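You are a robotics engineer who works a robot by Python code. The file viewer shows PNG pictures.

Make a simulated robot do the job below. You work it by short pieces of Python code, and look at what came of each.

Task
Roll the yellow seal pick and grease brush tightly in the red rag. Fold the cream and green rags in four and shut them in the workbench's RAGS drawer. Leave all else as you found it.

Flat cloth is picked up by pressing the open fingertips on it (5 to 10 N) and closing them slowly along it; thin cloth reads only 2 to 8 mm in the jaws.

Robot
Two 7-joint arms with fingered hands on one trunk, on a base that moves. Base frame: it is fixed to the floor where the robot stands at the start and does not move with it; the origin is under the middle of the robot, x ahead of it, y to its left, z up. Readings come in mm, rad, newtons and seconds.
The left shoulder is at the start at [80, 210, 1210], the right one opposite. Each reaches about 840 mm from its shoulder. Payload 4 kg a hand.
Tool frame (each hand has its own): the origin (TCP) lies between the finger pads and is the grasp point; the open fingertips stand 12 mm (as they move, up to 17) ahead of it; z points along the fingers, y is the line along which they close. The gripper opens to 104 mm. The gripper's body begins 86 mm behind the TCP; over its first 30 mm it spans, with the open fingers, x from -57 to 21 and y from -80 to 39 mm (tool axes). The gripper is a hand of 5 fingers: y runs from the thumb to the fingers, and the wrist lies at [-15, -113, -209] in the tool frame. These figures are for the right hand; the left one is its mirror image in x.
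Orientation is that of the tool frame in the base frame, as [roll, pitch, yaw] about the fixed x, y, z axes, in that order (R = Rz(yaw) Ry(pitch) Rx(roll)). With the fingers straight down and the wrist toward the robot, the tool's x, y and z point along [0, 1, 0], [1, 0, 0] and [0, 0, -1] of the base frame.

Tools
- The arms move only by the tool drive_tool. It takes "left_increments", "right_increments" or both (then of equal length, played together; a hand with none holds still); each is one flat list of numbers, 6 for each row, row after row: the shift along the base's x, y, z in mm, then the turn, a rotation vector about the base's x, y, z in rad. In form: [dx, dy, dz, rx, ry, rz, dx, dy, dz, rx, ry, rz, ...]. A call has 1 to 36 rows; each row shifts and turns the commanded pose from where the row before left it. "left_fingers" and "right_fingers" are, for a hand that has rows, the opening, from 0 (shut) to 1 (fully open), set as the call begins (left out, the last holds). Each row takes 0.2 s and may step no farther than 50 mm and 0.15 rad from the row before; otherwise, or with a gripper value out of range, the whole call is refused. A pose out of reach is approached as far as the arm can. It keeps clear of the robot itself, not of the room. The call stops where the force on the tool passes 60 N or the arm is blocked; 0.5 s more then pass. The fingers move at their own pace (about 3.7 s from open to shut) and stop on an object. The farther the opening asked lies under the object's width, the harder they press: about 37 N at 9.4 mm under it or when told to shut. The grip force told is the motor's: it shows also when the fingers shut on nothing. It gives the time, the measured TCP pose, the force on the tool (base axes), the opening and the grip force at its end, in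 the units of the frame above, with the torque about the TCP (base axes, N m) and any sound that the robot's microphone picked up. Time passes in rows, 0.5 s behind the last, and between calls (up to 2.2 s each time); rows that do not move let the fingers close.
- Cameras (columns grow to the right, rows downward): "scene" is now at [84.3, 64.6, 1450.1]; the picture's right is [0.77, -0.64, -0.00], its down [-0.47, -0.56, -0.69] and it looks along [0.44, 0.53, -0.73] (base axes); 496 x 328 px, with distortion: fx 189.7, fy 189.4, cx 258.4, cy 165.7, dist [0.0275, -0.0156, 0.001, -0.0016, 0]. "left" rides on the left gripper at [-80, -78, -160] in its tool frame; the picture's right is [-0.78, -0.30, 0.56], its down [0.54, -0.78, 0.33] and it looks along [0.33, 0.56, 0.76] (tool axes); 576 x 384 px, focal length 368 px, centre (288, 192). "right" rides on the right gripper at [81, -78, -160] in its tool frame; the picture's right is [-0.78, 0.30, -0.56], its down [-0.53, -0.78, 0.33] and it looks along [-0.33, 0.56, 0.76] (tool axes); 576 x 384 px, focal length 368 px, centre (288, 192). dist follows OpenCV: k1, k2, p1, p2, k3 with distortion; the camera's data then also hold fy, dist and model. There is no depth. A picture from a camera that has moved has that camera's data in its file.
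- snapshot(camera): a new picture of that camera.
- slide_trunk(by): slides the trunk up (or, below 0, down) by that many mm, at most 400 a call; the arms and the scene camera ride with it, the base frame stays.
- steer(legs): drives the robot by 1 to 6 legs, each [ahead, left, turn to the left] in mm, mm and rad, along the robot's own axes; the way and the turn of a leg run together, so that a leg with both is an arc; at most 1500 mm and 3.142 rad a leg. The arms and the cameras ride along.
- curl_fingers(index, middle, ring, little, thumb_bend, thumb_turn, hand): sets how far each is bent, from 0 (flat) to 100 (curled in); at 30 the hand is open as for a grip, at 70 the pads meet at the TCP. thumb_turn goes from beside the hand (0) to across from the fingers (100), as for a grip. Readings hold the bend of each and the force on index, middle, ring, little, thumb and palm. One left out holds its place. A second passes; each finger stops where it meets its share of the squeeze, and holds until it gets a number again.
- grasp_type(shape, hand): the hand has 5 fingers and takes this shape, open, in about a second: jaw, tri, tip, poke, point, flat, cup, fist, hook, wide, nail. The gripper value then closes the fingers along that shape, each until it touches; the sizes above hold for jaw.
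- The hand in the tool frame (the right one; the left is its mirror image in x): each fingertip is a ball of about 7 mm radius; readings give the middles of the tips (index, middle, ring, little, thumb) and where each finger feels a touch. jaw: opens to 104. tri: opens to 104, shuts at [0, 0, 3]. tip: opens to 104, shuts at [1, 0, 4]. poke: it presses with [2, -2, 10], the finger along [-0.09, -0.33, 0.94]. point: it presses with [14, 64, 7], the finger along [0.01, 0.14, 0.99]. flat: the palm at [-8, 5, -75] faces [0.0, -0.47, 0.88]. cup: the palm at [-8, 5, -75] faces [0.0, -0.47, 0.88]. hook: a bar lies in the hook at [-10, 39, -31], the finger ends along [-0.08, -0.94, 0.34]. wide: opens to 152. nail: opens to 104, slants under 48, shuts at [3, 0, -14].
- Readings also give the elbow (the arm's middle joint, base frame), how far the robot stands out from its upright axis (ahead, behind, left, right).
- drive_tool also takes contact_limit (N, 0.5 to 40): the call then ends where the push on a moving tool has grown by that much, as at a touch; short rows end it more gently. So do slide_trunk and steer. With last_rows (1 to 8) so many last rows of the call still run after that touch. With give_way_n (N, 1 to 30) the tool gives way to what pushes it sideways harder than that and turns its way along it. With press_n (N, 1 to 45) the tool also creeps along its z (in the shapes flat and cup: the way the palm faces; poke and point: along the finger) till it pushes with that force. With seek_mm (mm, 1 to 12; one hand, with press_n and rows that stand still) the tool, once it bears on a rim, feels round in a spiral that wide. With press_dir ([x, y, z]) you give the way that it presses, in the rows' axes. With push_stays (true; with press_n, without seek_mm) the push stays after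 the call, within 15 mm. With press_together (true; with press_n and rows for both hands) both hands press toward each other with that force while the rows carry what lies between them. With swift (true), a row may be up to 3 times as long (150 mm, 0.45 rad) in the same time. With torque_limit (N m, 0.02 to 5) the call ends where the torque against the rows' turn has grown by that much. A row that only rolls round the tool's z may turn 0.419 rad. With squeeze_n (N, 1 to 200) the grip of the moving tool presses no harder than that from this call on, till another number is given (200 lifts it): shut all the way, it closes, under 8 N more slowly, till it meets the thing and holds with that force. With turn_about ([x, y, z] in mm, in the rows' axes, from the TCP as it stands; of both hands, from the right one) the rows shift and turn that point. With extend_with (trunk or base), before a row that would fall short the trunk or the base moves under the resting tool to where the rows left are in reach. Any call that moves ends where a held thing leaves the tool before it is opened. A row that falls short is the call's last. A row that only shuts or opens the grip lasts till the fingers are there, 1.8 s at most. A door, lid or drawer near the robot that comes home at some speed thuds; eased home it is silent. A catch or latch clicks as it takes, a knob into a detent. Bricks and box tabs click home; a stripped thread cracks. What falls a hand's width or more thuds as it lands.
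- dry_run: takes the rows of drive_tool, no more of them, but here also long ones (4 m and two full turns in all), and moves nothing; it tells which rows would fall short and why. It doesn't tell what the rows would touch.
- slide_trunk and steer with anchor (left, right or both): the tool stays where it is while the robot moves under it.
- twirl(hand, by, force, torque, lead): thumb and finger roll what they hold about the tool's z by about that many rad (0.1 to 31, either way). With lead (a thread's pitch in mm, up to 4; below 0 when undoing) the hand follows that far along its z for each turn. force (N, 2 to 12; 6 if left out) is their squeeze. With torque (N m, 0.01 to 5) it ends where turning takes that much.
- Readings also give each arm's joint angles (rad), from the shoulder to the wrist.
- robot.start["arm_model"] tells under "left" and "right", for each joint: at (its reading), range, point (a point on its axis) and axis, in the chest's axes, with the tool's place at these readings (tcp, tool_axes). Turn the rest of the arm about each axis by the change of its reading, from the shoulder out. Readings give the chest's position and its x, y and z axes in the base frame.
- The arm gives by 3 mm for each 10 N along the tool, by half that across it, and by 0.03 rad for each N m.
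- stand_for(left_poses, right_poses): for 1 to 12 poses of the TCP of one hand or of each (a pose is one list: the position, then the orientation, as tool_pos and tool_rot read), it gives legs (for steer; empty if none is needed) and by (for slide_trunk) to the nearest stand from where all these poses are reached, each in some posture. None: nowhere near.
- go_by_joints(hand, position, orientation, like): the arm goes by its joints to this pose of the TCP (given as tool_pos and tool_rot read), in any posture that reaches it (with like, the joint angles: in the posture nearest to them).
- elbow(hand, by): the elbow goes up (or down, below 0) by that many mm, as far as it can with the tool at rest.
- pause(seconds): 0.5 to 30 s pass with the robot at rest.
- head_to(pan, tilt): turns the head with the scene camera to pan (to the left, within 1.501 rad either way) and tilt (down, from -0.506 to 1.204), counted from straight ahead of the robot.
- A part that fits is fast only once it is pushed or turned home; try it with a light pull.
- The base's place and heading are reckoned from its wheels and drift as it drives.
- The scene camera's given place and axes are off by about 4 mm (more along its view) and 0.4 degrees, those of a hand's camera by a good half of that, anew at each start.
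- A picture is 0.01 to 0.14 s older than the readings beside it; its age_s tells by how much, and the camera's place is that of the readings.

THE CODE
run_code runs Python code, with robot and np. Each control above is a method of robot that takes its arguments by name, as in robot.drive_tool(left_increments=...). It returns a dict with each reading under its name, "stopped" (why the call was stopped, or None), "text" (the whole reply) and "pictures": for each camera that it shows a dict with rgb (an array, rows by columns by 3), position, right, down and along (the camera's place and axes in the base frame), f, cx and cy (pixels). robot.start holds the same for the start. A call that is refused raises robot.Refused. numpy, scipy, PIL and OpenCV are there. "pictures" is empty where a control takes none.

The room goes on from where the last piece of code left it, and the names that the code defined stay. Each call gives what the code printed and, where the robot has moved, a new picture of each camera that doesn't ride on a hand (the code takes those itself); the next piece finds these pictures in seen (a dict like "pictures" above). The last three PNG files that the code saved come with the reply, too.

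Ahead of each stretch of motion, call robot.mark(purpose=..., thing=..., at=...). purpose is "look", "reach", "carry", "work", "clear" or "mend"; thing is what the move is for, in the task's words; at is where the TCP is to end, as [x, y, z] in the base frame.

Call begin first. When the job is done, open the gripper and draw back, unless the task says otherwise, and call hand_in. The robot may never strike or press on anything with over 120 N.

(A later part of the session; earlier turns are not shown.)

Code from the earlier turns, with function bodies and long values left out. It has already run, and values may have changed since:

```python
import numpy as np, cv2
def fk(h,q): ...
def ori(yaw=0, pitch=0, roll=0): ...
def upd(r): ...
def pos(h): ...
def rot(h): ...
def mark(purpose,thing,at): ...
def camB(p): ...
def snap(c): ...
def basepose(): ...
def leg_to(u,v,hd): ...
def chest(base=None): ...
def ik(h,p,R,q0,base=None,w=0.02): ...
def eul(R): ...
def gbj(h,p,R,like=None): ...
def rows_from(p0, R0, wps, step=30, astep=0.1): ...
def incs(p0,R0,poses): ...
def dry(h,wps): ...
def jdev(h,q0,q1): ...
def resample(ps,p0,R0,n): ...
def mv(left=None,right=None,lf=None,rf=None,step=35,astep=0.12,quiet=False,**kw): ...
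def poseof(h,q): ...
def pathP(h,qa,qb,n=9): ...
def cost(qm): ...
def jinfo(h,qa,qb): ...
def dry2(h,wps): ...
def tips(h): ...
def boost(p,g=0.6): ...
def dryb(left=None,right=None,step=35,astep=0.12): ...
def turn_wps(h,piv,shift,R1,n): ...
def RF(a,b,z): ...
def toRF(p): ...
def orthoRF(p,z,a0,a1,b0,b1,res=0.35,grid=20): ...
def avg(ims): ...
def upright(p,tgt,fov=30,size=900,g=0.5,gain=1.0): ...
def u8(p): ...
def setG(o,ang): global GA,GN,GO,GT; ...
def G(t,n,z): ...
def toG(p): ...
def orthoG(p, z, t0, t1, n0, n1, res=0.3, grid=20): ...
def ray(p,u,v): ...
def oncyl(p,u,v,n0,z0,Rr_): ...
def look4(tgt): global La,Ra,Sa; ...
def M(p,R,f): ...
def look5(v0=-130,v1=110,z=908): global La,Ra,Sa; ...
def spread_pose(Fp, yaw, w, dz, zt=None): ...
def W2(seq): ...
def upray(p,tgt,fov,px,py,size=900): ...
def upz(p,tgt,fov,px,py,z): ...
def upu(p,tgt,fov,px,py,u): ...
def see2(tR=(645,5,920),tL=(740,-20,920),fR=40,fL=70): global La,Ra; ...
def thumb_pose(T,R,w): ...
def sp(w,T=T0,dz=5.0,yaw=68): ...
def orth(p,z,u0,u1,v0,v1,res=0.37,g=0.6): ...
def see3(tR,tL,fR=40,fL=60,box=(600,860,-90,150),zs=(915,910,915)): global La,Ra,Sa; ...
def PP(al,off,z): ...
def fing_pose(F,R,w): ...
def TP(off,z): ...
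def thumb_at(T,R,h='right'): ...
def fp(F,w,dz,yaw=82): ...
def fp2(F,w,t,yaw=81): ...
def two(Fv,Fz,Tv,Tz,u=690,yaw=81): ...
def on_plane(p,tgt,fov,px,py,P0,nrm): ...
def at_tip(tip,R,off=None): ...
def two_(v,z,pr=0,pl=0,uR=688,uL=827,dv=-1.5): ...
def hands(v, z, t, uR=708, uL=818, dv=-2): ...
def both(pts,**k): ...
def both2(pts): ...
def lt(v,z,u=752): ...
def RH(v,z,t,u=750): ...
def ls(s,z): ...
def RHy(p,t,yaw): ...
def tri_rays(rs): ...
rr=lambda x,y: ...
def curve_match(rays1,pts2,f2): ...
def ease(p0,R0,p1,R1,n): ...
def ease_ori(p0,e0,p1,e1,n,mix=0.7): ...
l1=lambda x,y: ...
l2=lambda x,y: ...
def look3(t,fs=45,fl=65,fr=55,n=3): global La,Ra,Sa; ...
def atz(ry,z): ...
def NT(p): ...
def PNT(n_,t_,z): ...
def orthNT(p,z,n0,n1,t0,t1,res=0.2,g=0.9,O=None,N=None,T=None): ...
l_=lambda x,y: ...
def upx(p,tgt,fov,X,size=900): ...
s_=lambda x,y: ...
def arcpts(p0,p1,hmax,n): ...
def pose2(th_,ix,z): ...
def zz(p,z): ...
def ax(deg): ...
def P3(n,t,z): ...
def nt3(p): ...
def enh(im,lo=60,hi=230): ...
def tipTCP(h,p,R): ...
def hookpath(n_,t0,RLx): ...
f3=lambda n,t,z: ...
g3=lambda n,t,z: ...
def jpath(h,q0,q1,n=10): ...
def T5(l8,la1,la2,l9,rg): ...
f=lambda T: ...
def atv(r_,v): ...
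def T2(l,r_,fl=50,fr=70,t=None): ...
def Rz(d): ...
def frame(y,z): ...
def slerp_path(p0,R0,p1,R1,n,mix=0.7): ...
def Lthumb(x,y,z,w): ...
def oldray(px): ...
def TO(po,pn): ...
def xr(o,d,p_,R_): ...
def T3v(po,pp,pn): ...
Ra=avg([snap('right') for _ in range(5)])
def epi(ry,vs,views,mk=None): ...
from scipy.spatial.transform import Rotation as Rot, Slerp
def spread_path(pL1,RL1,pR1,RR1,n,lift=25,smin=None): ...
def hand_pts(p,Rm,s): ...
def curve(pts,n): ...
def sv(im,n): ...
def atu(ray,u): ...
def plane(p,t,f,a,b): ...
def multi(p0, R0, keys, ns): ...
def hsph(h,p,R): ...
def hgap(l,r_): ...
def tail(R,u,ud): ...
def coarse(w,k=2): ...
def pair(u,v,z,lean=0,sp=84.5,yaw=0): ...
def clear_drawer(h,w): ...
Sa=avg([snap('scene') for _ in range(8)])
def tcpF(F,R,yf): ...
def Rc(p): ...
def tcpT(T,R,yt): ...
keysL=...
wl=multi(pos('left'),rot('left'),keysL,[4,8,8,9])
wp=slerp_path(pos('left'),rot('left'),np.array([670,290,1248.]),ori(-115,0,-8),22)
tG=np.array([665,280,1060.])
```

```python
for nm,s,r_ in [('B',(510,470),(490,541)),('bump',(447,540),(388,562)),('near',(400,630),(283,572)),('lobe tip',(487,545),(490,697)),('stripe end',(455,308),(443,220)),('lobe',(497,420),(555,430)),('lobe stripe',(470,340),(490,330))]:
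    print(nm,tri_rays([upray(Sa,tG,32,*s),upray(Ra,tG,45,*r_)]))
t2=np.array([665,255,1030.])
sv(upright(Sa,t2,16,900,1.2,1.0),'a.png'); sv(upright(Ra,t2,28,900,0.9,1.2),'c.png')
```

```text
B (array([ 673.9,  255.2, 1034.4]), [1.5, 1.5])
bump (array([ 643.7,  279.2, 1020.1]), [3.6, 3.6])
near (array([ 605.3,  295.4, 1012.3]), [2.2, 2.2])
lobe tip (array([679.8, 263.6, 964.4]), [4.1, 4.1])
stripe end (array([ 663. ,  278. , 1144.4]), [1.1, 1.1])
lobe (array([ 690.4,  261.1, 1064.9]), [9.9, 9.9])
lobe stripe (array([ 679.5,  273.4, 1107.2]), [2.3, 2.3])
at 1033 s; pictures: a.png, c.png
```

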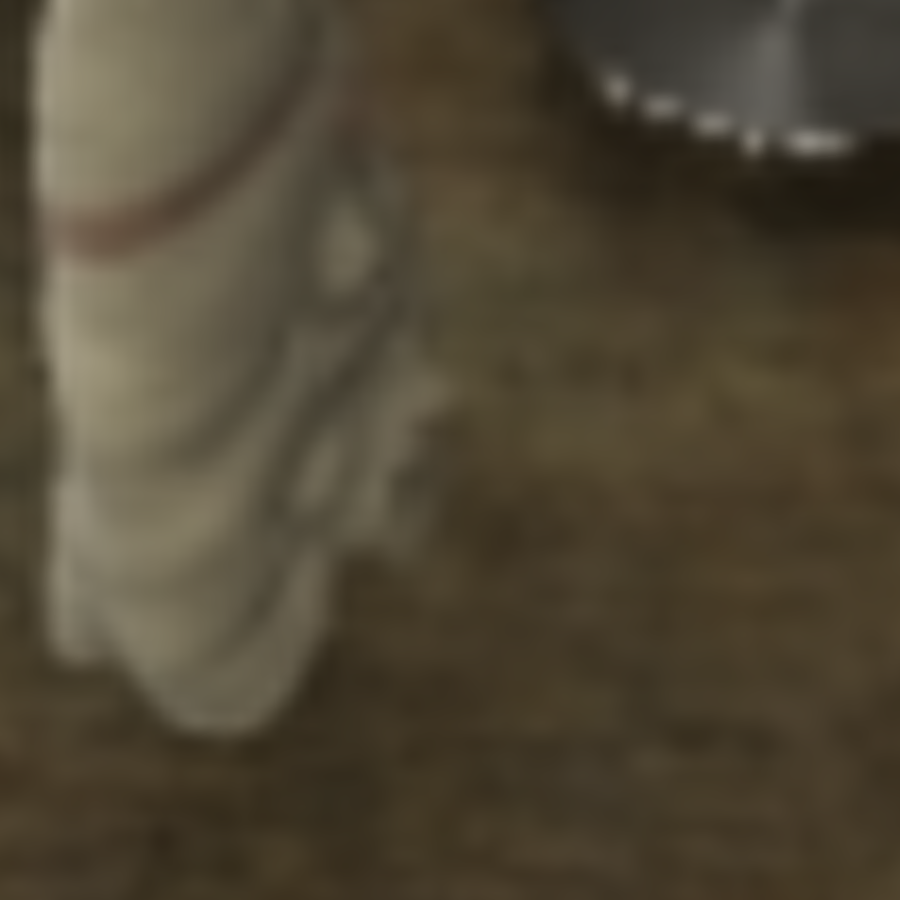

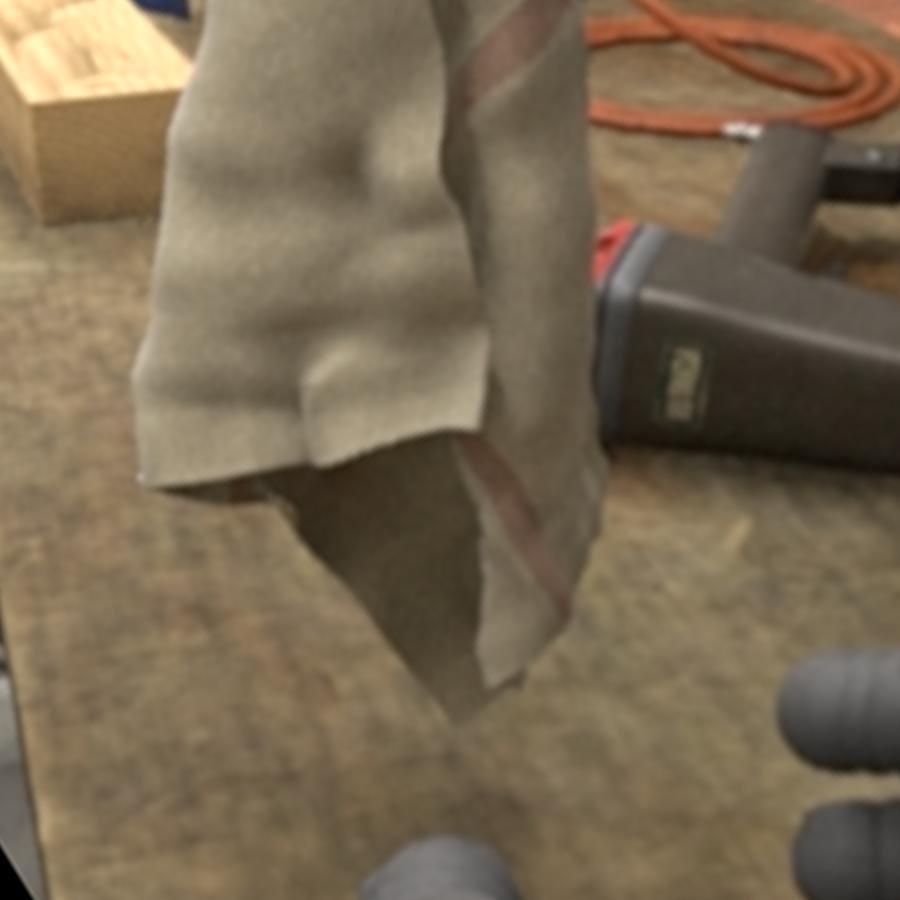

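```python
R0pic=Ra; t0=tG.copy()
Rg=ori(22,0,76)
Fs=np.array([700,225,1045.])   # finger midpoint
S=Fs-Rg@np.array([-0.5,21,4.])
wp=slerp_path(pos('right'),rot('right'),S,Rg,9)
dryb(right=wp); print(S)
mark('mend','cream rag',S)
r=mv(right=wp,rf=0.27)
print(tips('right')[[0,1,4]])
tG=np.array([668,255,1035.])
look3(tG,18,25,35,3)
```

```text
9 ['every row is in reach']
[ 681.938  213.647 1046.453]
right p [ 682.1  214.  1046.6] z [-0.36  0.9  -0.24] y [ 0.93  0.37 -0.  ] F [ 1.4 -3.2  0.4] w 27.6 gf 0.0 ff [0.0, 0.1, 0.1, 0.1, 0.0, 0.0] elb [ 352.  -16. 1049.] q [ 0.42  0.48 -0.42  1.19  1.54 -1.34 -0.05]
  > right joints allow a turn about the tool's z of: [2.269, -1.047]
[[ 700.068  227.949 1053.795]
 [ 700.798  223.468 1036.142]
 [ 660.56   207.475 1045.777]]
at 1035 s; pictures: scene, a.png, b.png, c.png
```

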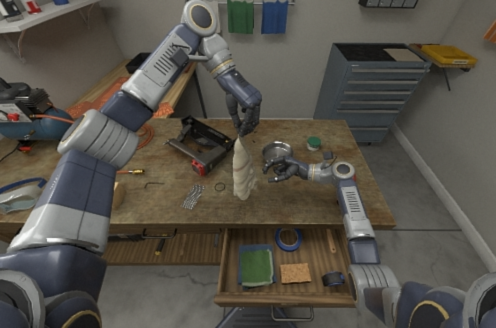

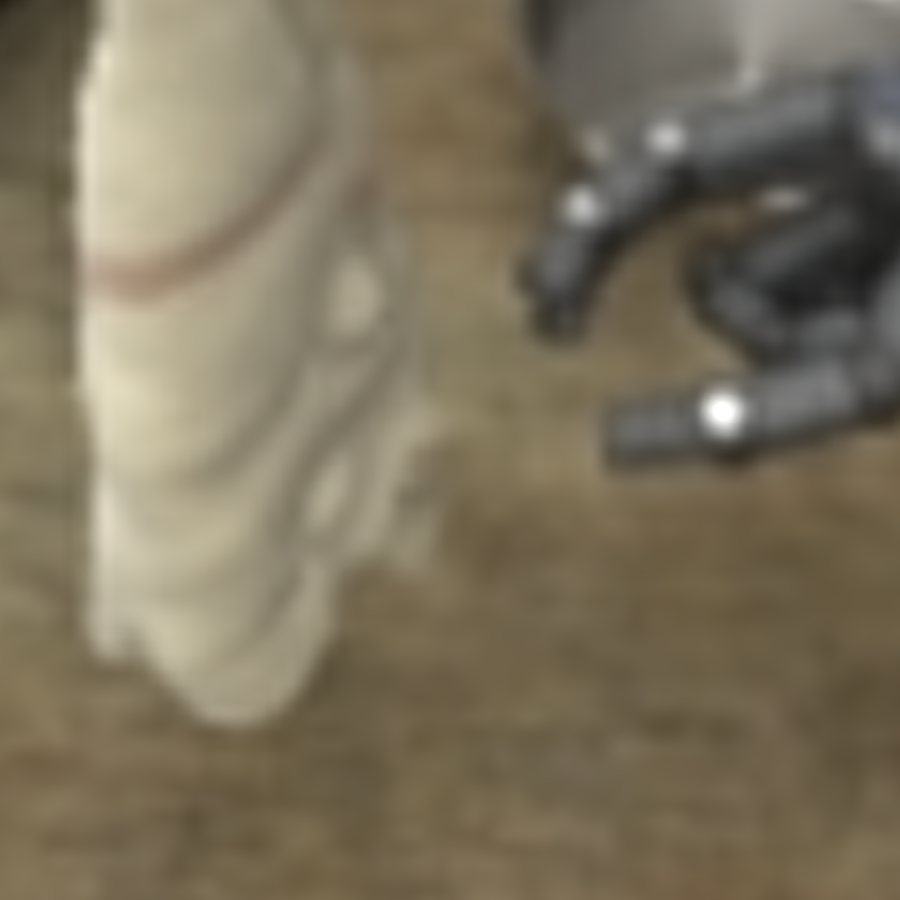

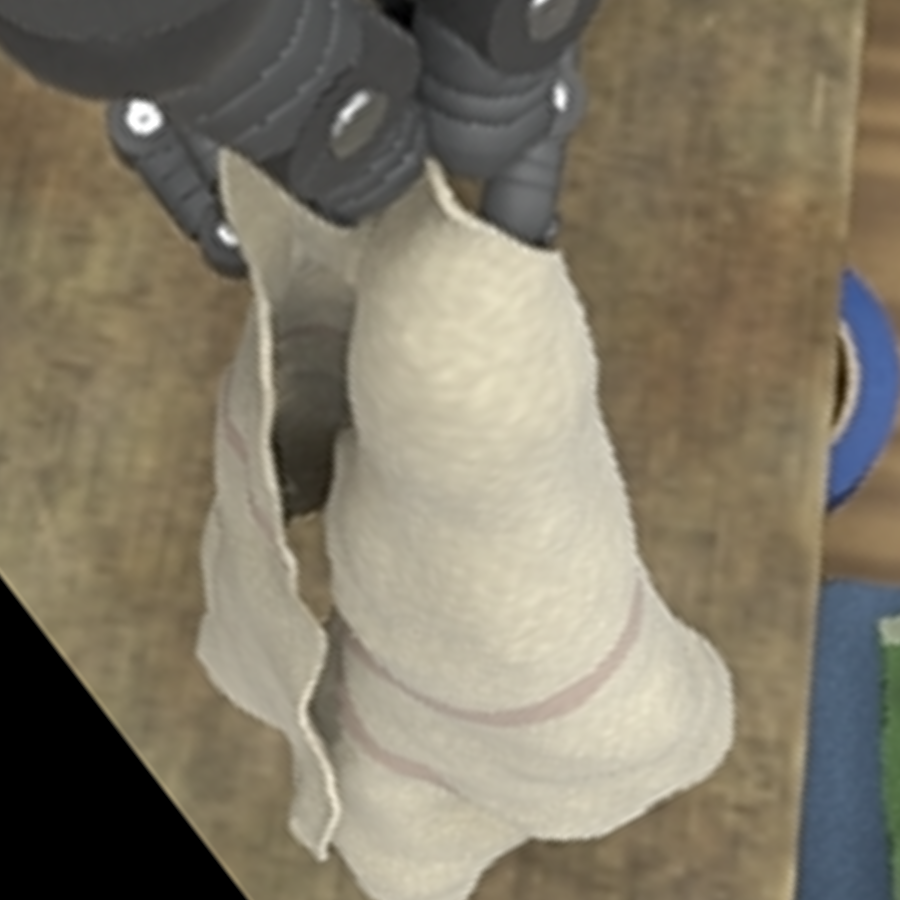

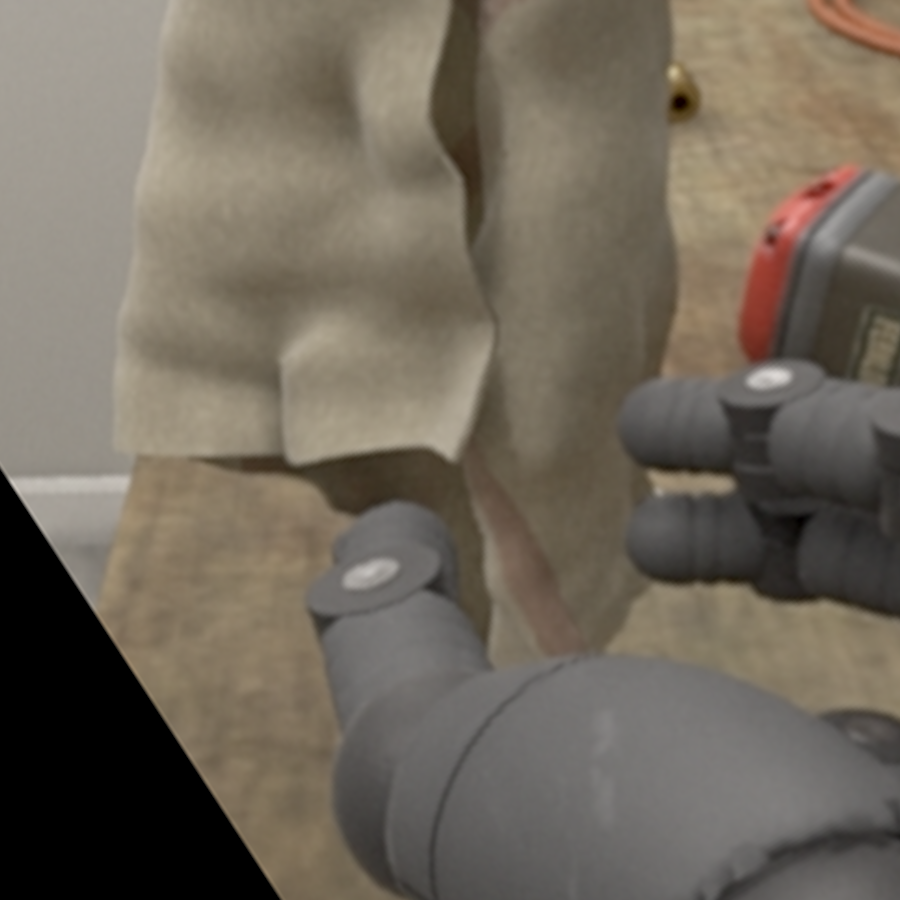

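```python
for nm,a,b in [('B',(482,430),(459,461)),('bulge',(489,345),(496,325)),('bump',(320,467),(293,464)),('near',(140,485),(116,450)),('bottom in',(445,429),(425,447)),('stripe TL',(458,450),(468,478)),('lobe edge',(480,545),(484,560)),('notch',(443,160),(432,110)),('edge2',(462,205),(462,175))]:
    print(nm,tri_rays([upray(R0pic,t2,28,*a),upray(Ra,tG,35,*b)]))
```

```text
B (array([ 669.2,  246.2, 1038.4]), [0.2, 0.2])
bulge (array([ 676.6,  265.6, 1050.3]), [1.8, 1.8])
bump (array([ 640.5,  273.1, 1020.6]), [0.0, 0.0])
near (array([ 603.6,  297.1, 1009.3]), [0.5, 0.5])
bottom in (array([ 664.1,  255.6, 1035. ]), [0.2, 0.2])
stripe TL (array([ 671.2,  266.6, 1022.4]), [1.0, 1.0])
lobe edge (array([676. , 270.1, 998. ]), [1.9, 1.9])
notch (array([ 665.6,  260.6, 1091.7]), [0.9, 0.9])
edge2 (array([ 669.9,  261.2, 1081.5]), [1.0, 1.0])
at 1035 s; pictures: none, as the robot has not moved
```

```python
def frm(y,z):
    z=np.array(z,float); z/=np.linalg.norm(z); y=np.array(y,float); y-=z*(y@z); y/=np.linalg.norm(y); return np.c_[np.cross(y,z),y,z]
Rt=frm((0.78,0,-0.62),(-0.03,1,-0.08))
Pc=np.array([668.3,258,1040.]); Pt=Pc-3.5*Rt[:,2]
wp=slerp_path(pos('right'),rot('right'),Pt-26*Rt[:,2],Rt,8)
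dryb(right=wp+[(Pt,Rt,3)])
mark('mend','cream rag',Pt)
r=mv(right=wp,rf=0.22)
print(tips('right')[[0,1,4]])
look3(tG,18,25,30,3)
```

```text
11 ['every row is in reach']
right p [ 668.7  228.6 1042.1] z [-0.03  1.   -0.08] y [ 0.78 -0.03 -0.62] F [-0.4 -2.4 -0.5] w 23.6 gf 0.1 ff [0.0, 0.0, 0.0, 0.1, 0.0, 0.0] elb [ 287.   12. 1028.] q [ 0.44  0.23 -0.45  1.61  1.06 -1.21  1.  ]
  > right joints allow a turn about the tool's z of: [2.094, -2.443]
[[ 689.555  233.169 1037.312]
 [ 677.876  230.849 1021.716]
 [ 652.748  231.854 1054.708]]
at 1037 s; pictures: scene, a.png, b.png, c.png
```

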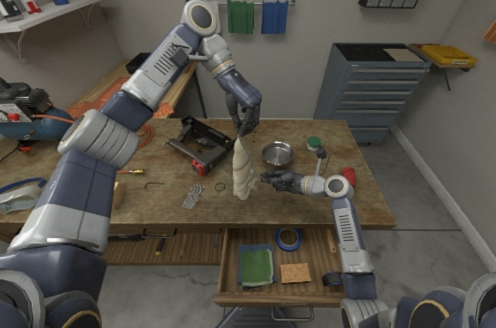

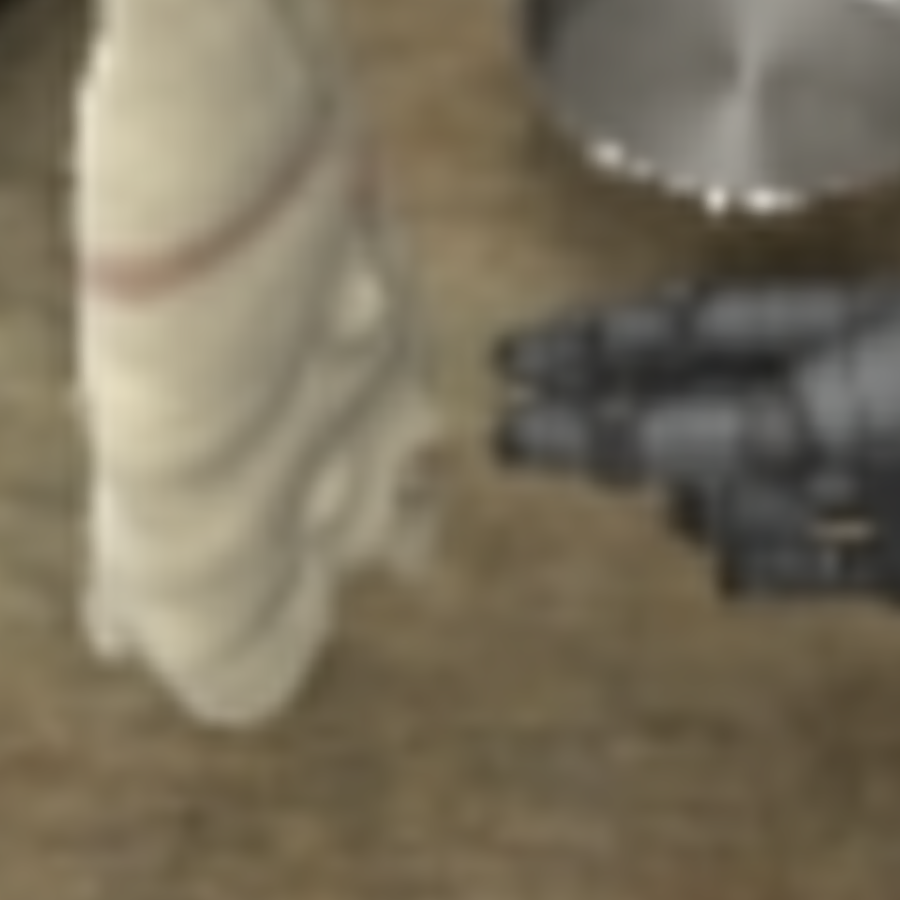

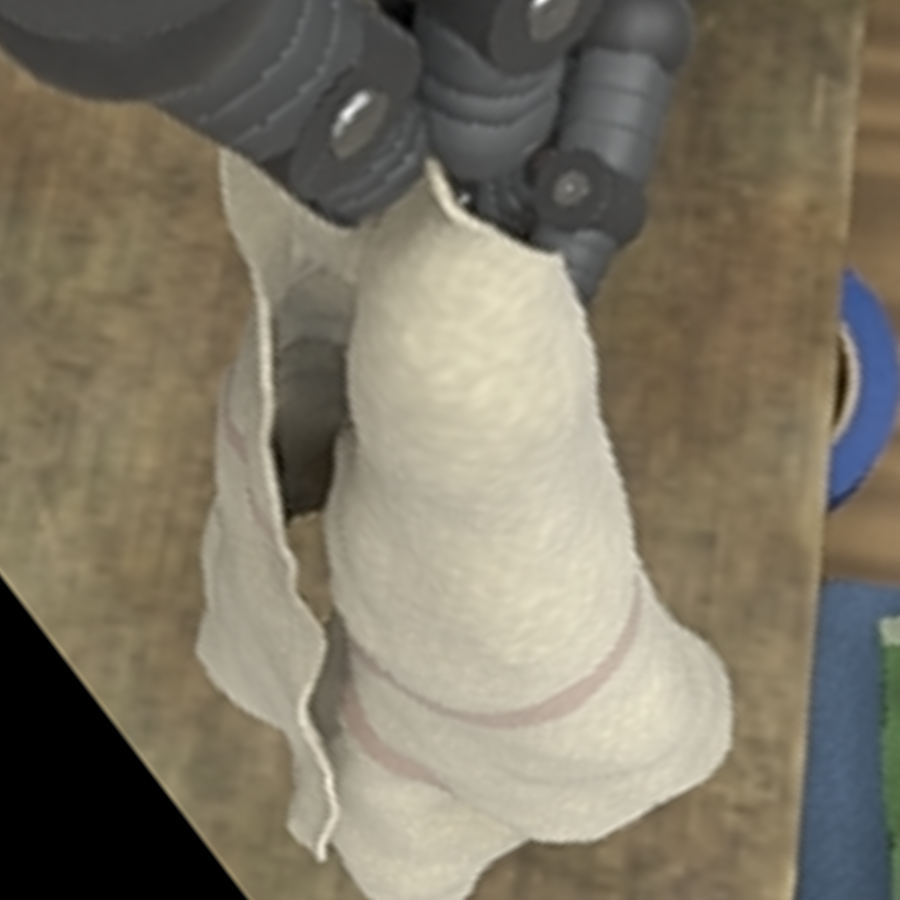

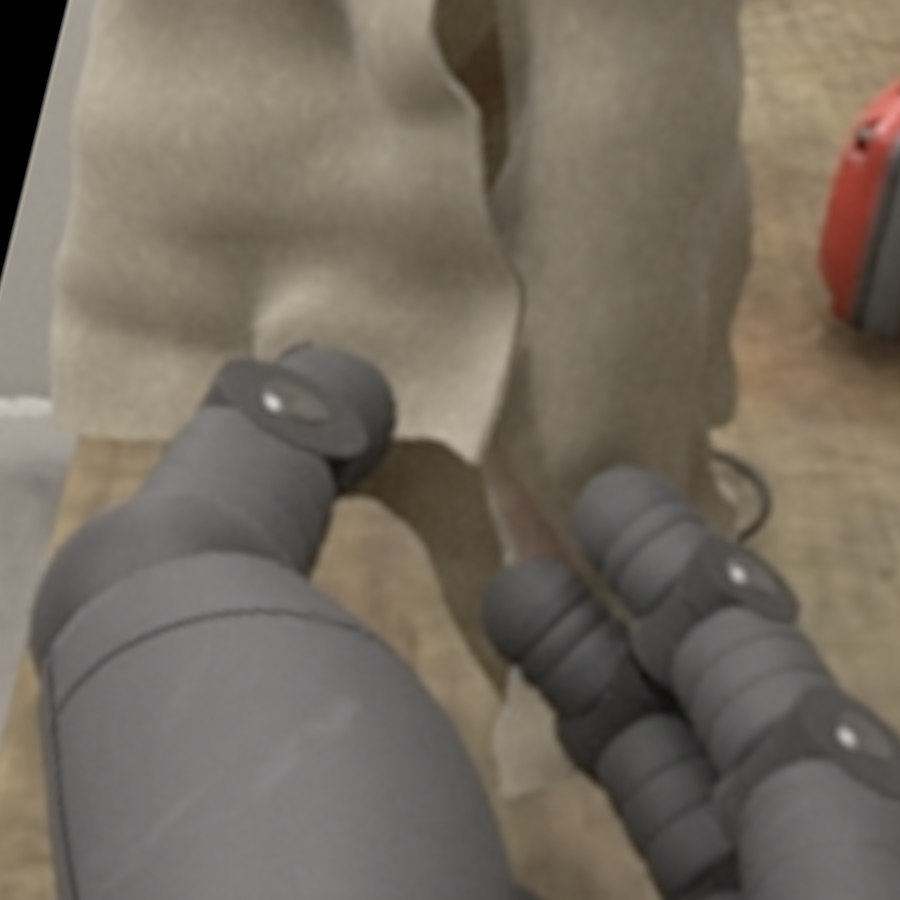

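```python
print(tri_rays([upray(R0pic,t2,28,482,430),upray(Ra,tG,30,478,464)]))
R1pic=Ra
r=mv(right=[(Pt,Rt,5)])
print(tips('right')[[0,1,4]])
look3(tG,18,25,25,2)
```

```text
(array([ 671.5,  252.2, 1034.9]), [0.2, 0.2])
right p [ 669.3  254.7 1040.5] z [-0.03  1.   -0.08] y [ 0.78 -0.02 -0.62] F [ 0.3 -3.8 -0.4] w 23.6 gf 0.0 ff [0.1, 0.0, 0.0, 0.0, 0.0, 0.0] elb [ 291.    9. 1027.] q [ 0.42  0.24 -0.53  1.61  1.04 -1.14  1.06]
  > right joints allow a turn about the tool's z of: [2.269, -2.443]
[[ 690.203  259.373 1035.755]
 [ 678.563  257.022 1020.135]
 [ 653.366  257.943 1053.077]]
at 1039 s; pictures: scene, a.png, b.png, c.png
```

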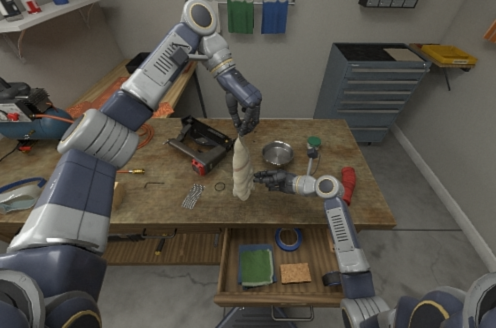

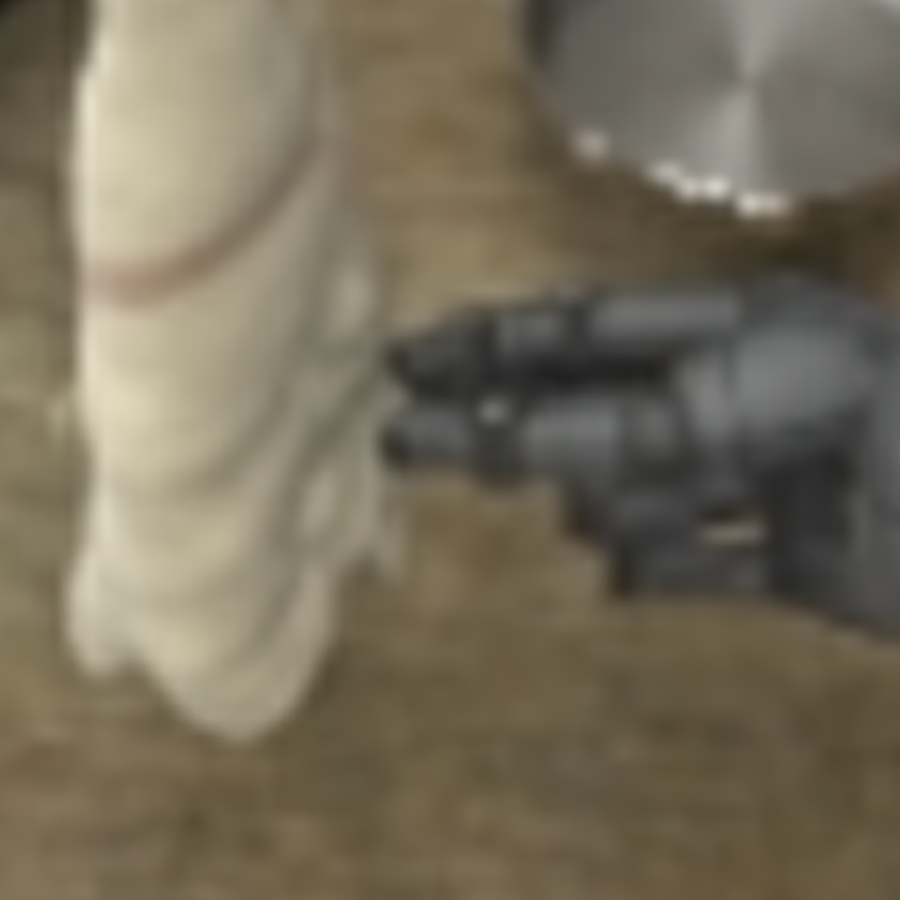

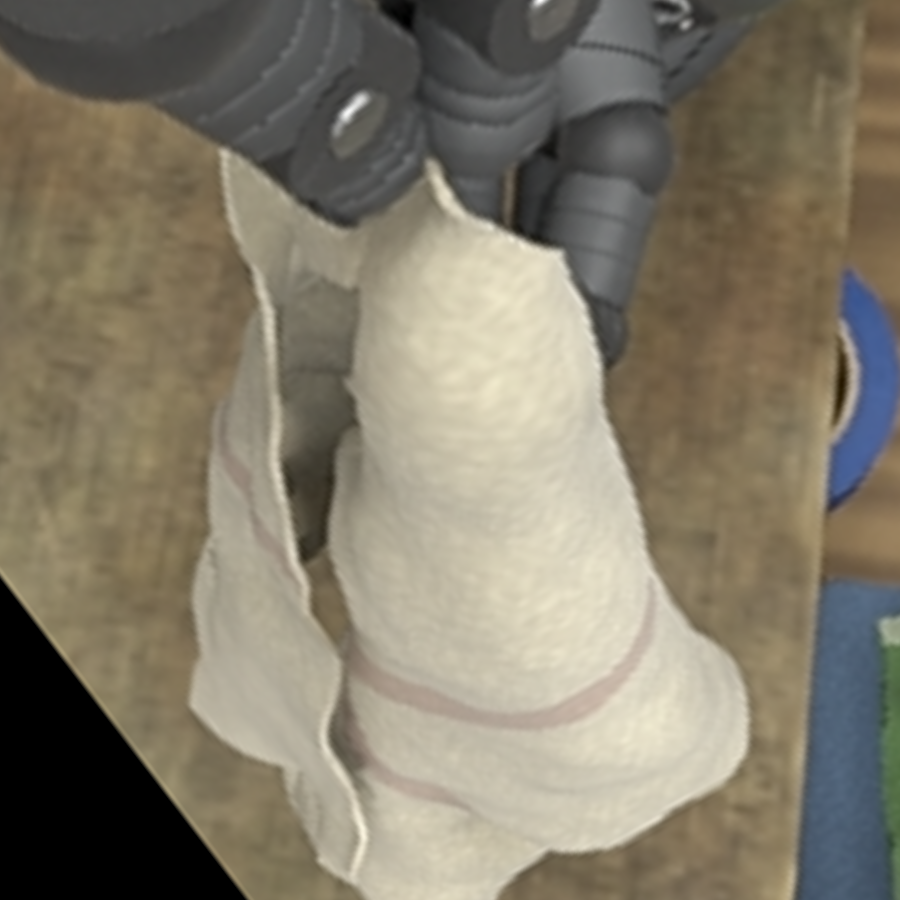

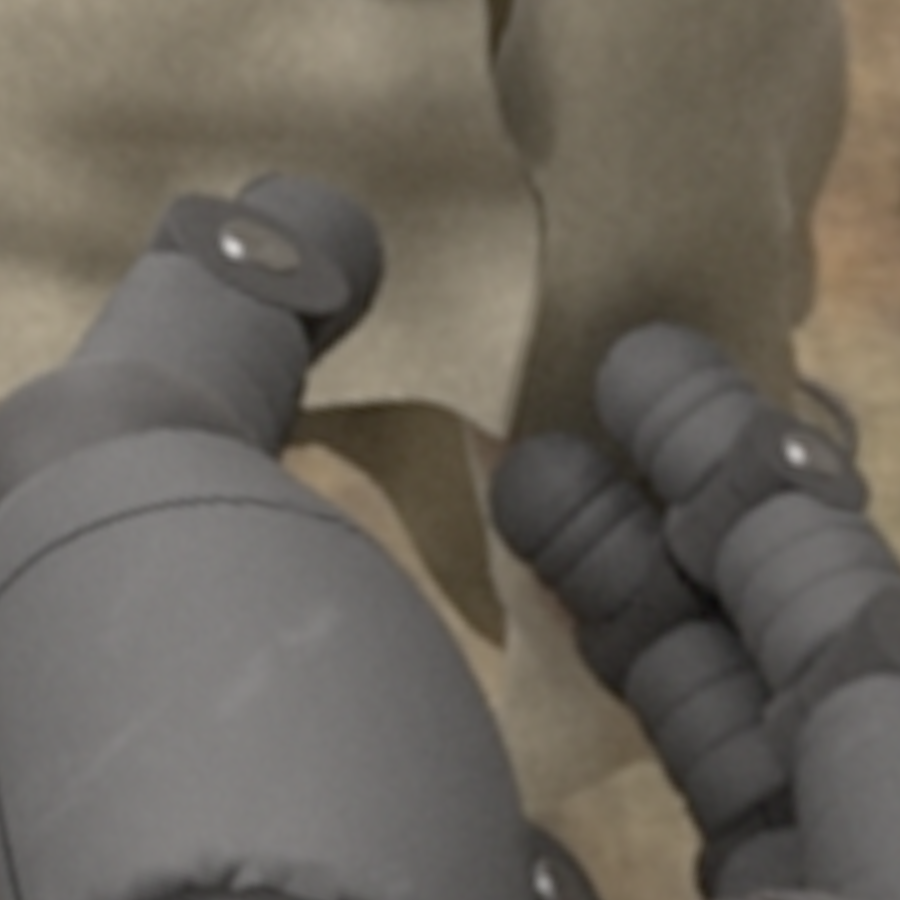

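```python
Rh2=frm((0.52,0.22,-0.83),(0.38,0.81,0.44)); print(Rh2.round(2))
def tcpFr(F,R,yf): return np.array(F,float)-R@np.array([-0.5,yf,4.])
a1=tcpFr([668,238,1016],Rh2,22); a2=tcpFr([660.5,267,1016.5],Rh2,22); a3=tcpFr([660.5,269.5,1037],Rh2,22)
Rm=Slerp([0,1],Rot.from_matrix([rot('right'),Rh2]))(0.25).as_matrix()
wp=multi(pos('right'),rot('right'),[(pos('right')+[0,-18,0],Rm),(a1,Rh2),(a2,Rh2)],[3,6,4])
dryb(right=wp+[(a3,Rh2,3)])
print(a1,a2,a3,'thumb',a2+Rh2@np.array([0,-22,2.]))
print(min(hsph('right',p,R)[:,2].min() for p,R,_ in wp))
```

```text
[[ 0.77  0.51  0.38]
 [-0.54  0.21  0.81]
 [ 0.34 -0.83  0.44]]
16 ['every row is in reach']
[ 655.552  229.846 1032.697] [ 648.052  258.846 1033.197] [ 648.052  261.346 1053.697] thumb [ 637.506  255.838 1052.374]
956.7473548719092
at 1039 s; pictures: scene
```

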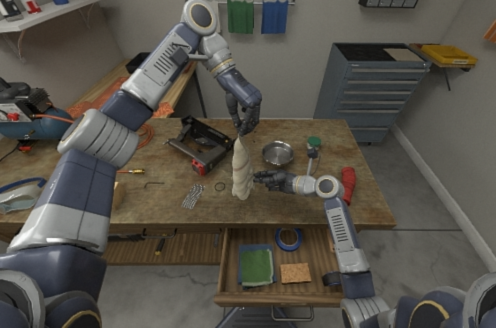

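```python
mark('mend','cream rag',a3)
r=mv(right=wp,rf=0.28)
upd(robot.pause(seconds=0.8))
print(tips('right')[[0,1,4]])
tG=np.array([660,262,1035.])
look3(tG,18,25,30,2)
```

```text
right p [ 647.4  259.2 1033.6] z [0.39 0.81 0.44] y [ 0.51  0.21 -0.83] F [-0.  -4.  -0.6] w 29.4 gf 0.1 ff [0.1, 0.1, 0.1, 0.1, 0.1, 0.0] elb [ 194.   54. 1026.] q [ 0.42 -0.11 -0.49  1.62  1.37 -0.83  1.29]
  > right joints allow a turn about the tool's z of: [2.269, -0.524]
[[ 667.487  262.439 1019.534]
 [ 652.861  272.073 1014.437]
 [ 637.278  256.97  1052.902]]
at 1043 s; pictures: scene, a.png, b.png, c.png
```

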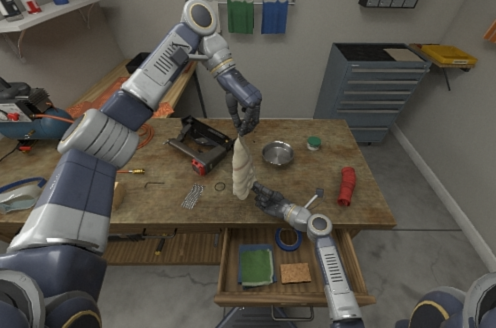

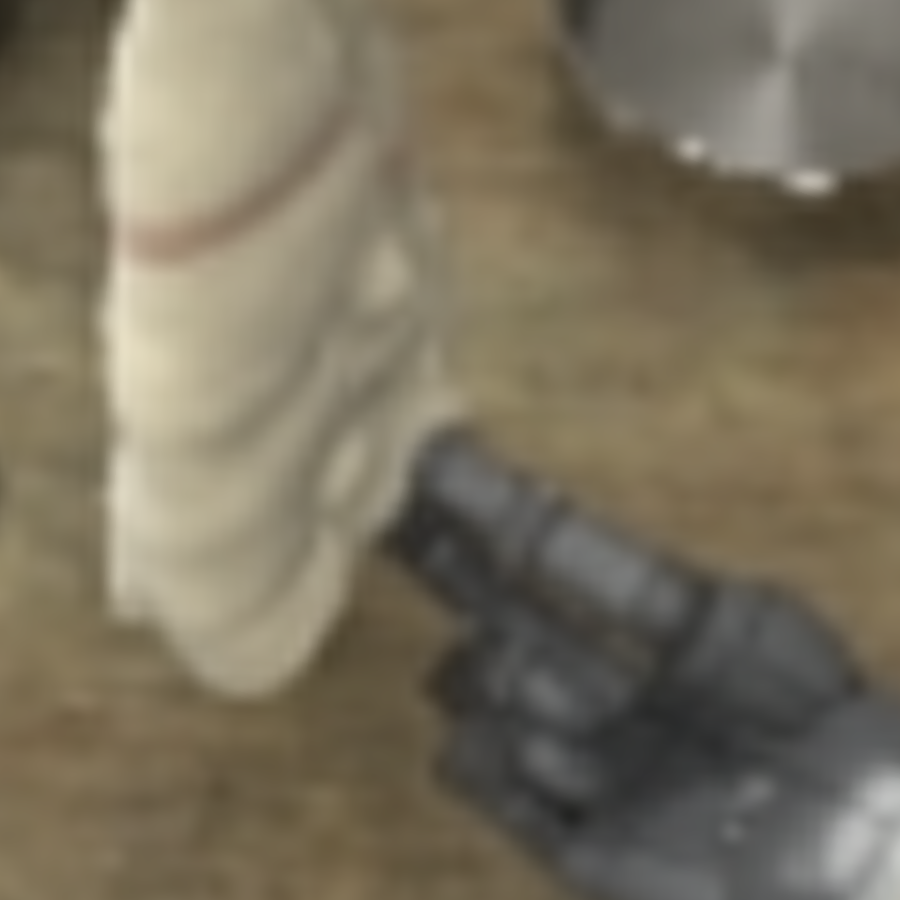

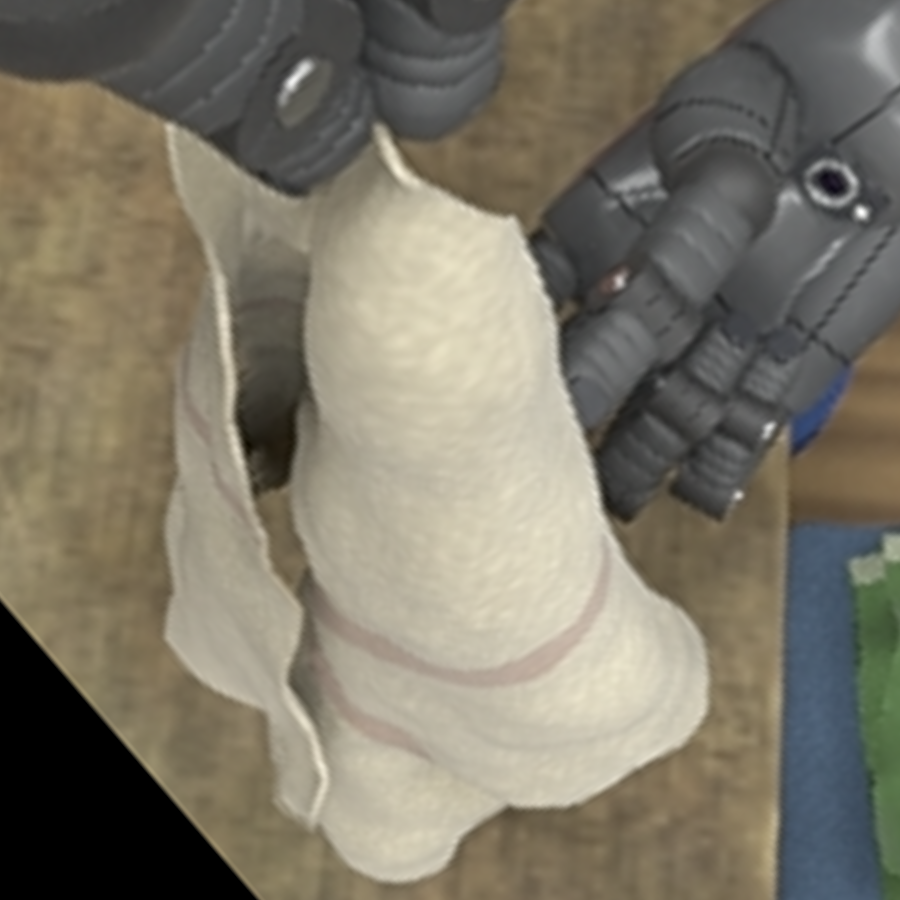

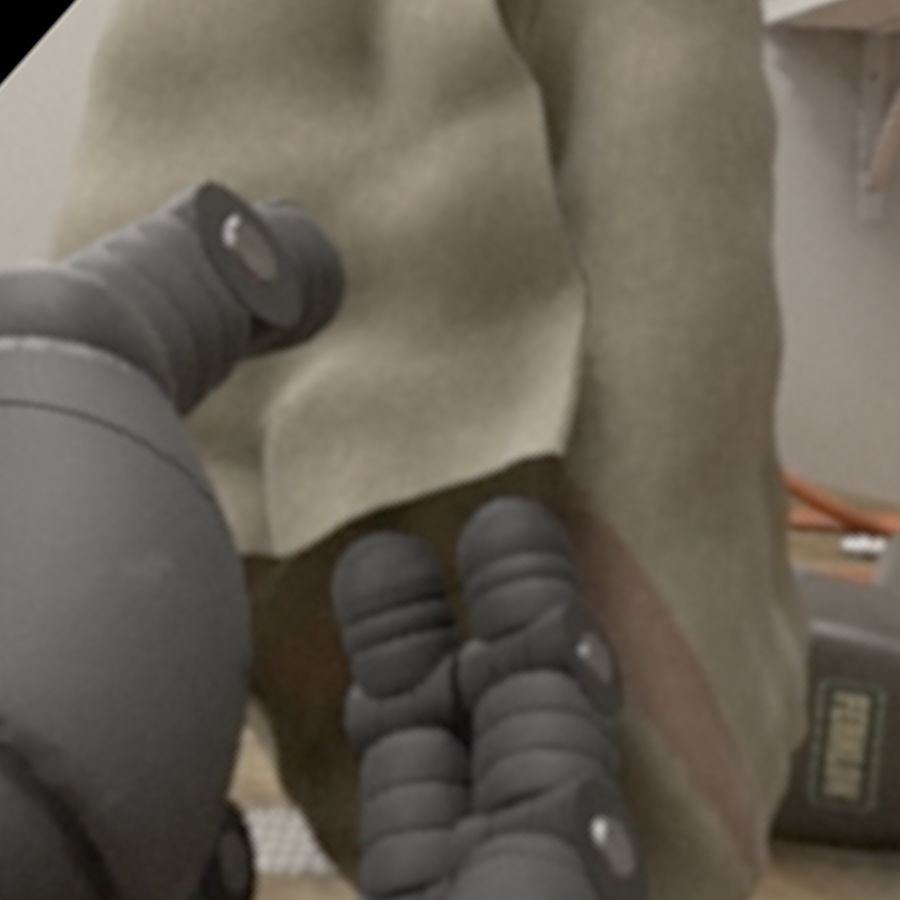

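```python
told=np.array([668,255,1035.])
print(tri_rays([upray(R1pic,told,30,478,464),upray(Ra,tG,30,562,456)]))
print(tri_rays([upray(R0pic,t2,28,482,430),upray(Ra,tG,30,562,456)]))
print(tri_rays([upray(R0pic,t2,28,445,429),upray(Ra,tG,30,530,457)]))
print(tri_rays([upray(R0pic,t2,28,320,467),upray(Ra,tG,30,280,557)]))
print(tri_rays([upray(R0pic,t2,28,385,443),upray(Ra,tG,30,400,505)]))
print(tri_rays([upray(R0pic,t2,28,489,345),upray(Ra,tG,30,587,290)]))
```

```text
(array([ 671.3,  252.5, 1034.7]), [0.4, 0.4])
(array([ 671.3,  252.7, 1034.8]), [0.3, 0.3])
(array([ 665.9,  255.1, 1034.7]), [1.8, 1.8])
(array([ 640.7,  272.1, 1021.2]), [0.4, 0.4])
(array([ 654.3,  266. , 1028. ]), [0.6, 0.6])
(array([ 673.6,  253.3, 1054. ]), [0.5, 0.5])
at 1043 s; pictures: none, as the robot has not moved
```

```python
p0=pos('right')
wp=[(p0+[1.5,4.5,1],Rh2,2),(p0+[2,5.5,20],Rh2,5)]
r=mv(right=wp)
print(tips('right')[[0,1,4]])
look3(tG,18,25,30,2)
```

```text
right p [ 649.1  264.5 1053.5] z [0.38 0.81 0.44] y [ 0.52  0.21 -0.83] F [ 1.7 -2.  -1.8] w 29.4 gf 0.0 ff [0.1, 0.1, 0.1, 0.1, 0.0, 0.0] elb [ 198.   51. 1025.] q [ 0.4  -0.1  -0.5   1.68  1.3  -0.81  1.39]
  > right joints allow a turn about the tool's z of: [2.443, -0.349]
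[[ 669.279  267.483 1040.055]
 [ 654.683  277.058 1034.768]
 [ 638.833  262.274 1073.248]]
at 1046 s; pictures: scene, a.png, b.png, c.png
```

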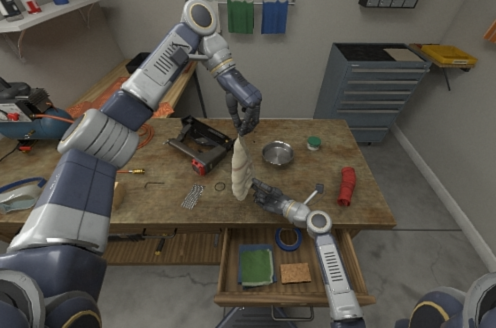

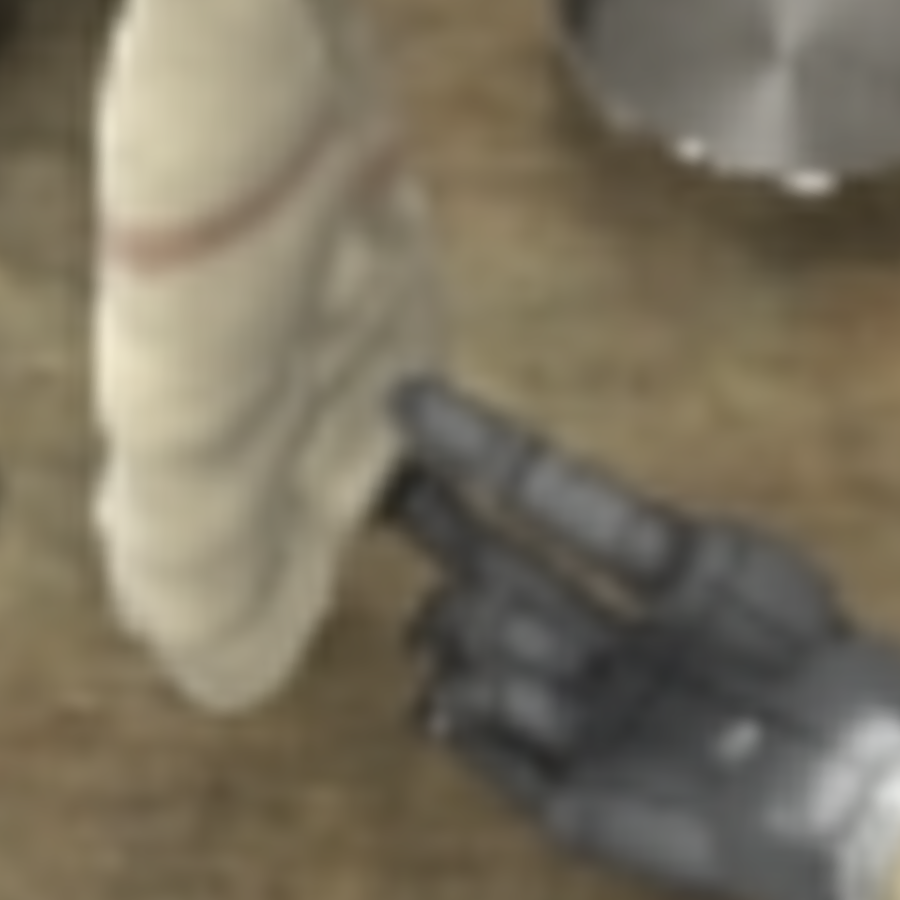

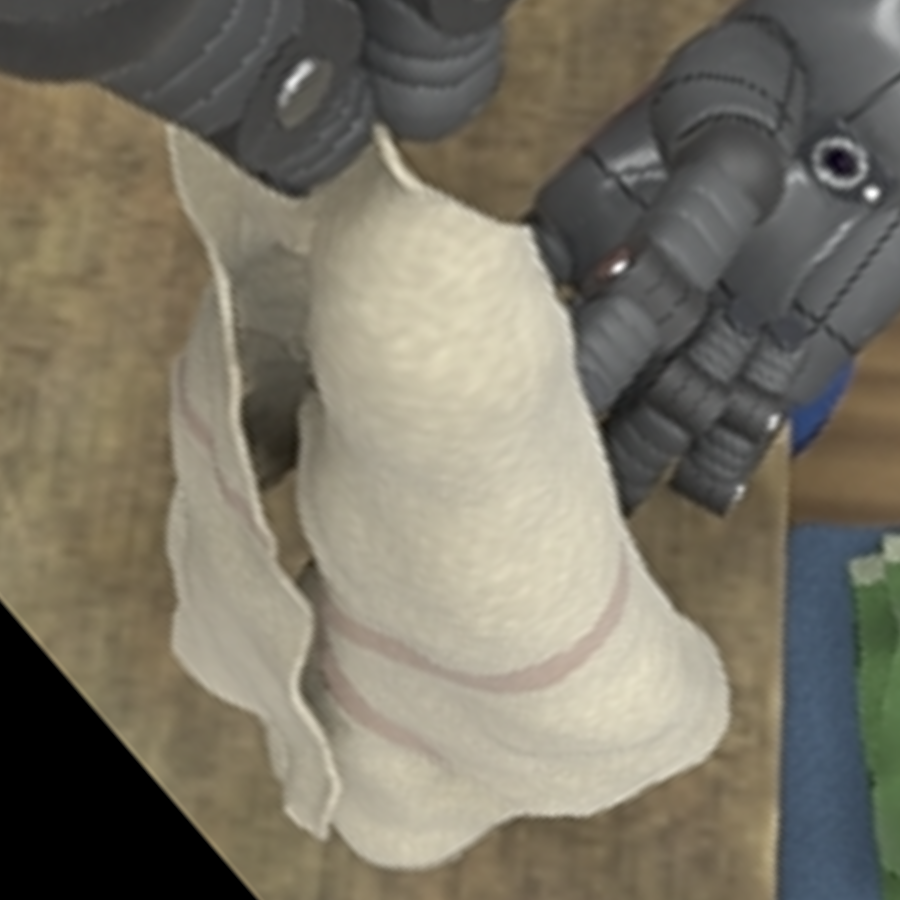

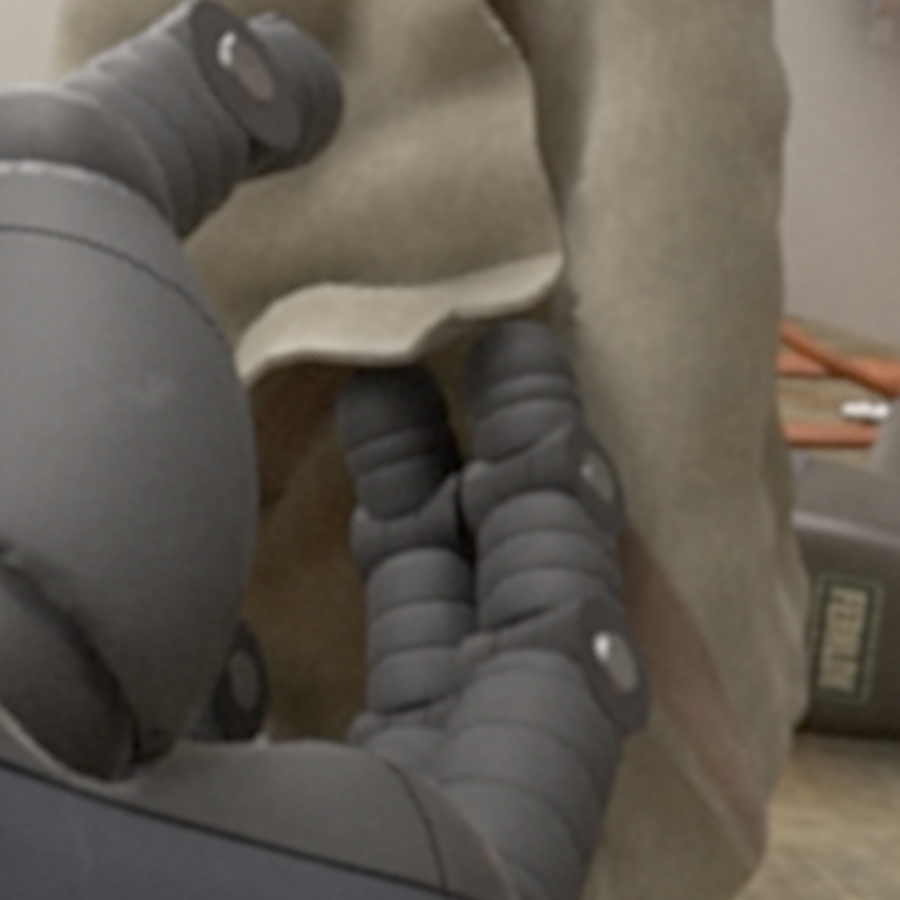

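```python
p1=pos('right')+Rh2@np.array([0,18,0.])
r=mv(right=[(p1,Rh2,5),(p1,Rh2,3)],rf=0.0,squeeze_n=15)
print([np.round(rot('right').T@(t-pos('right')),1) for t in tips('right')[[0,1,4]]])
look3(tG,18,25,30,2)
```

```text
right p [ 658.7  268.1 1038.5] z [0.38 0.81 0.44] y [ 0.51  0.22 -0.83] F [ 0.3 -2.7  0.1] w 0.0 gf 15.2 ff [0.1, 0.0, 0.0, 0.0, 0.0, 0.0] elb [ 209.   45. 1024.] q [ 0.39 -0.06 -0.52  1.59  1.37 -0.79  1.32]
  > right joints allow a turn about the tool's z of: [2.269, -0.349]
[array([9.8, 1.1, 3.9]), array([-8.3,  2.3,  5. ]), array([-0.2, -8.7,  4.2])]
at 1049 s; pictures: scene, a.png, b.png, c.png
```

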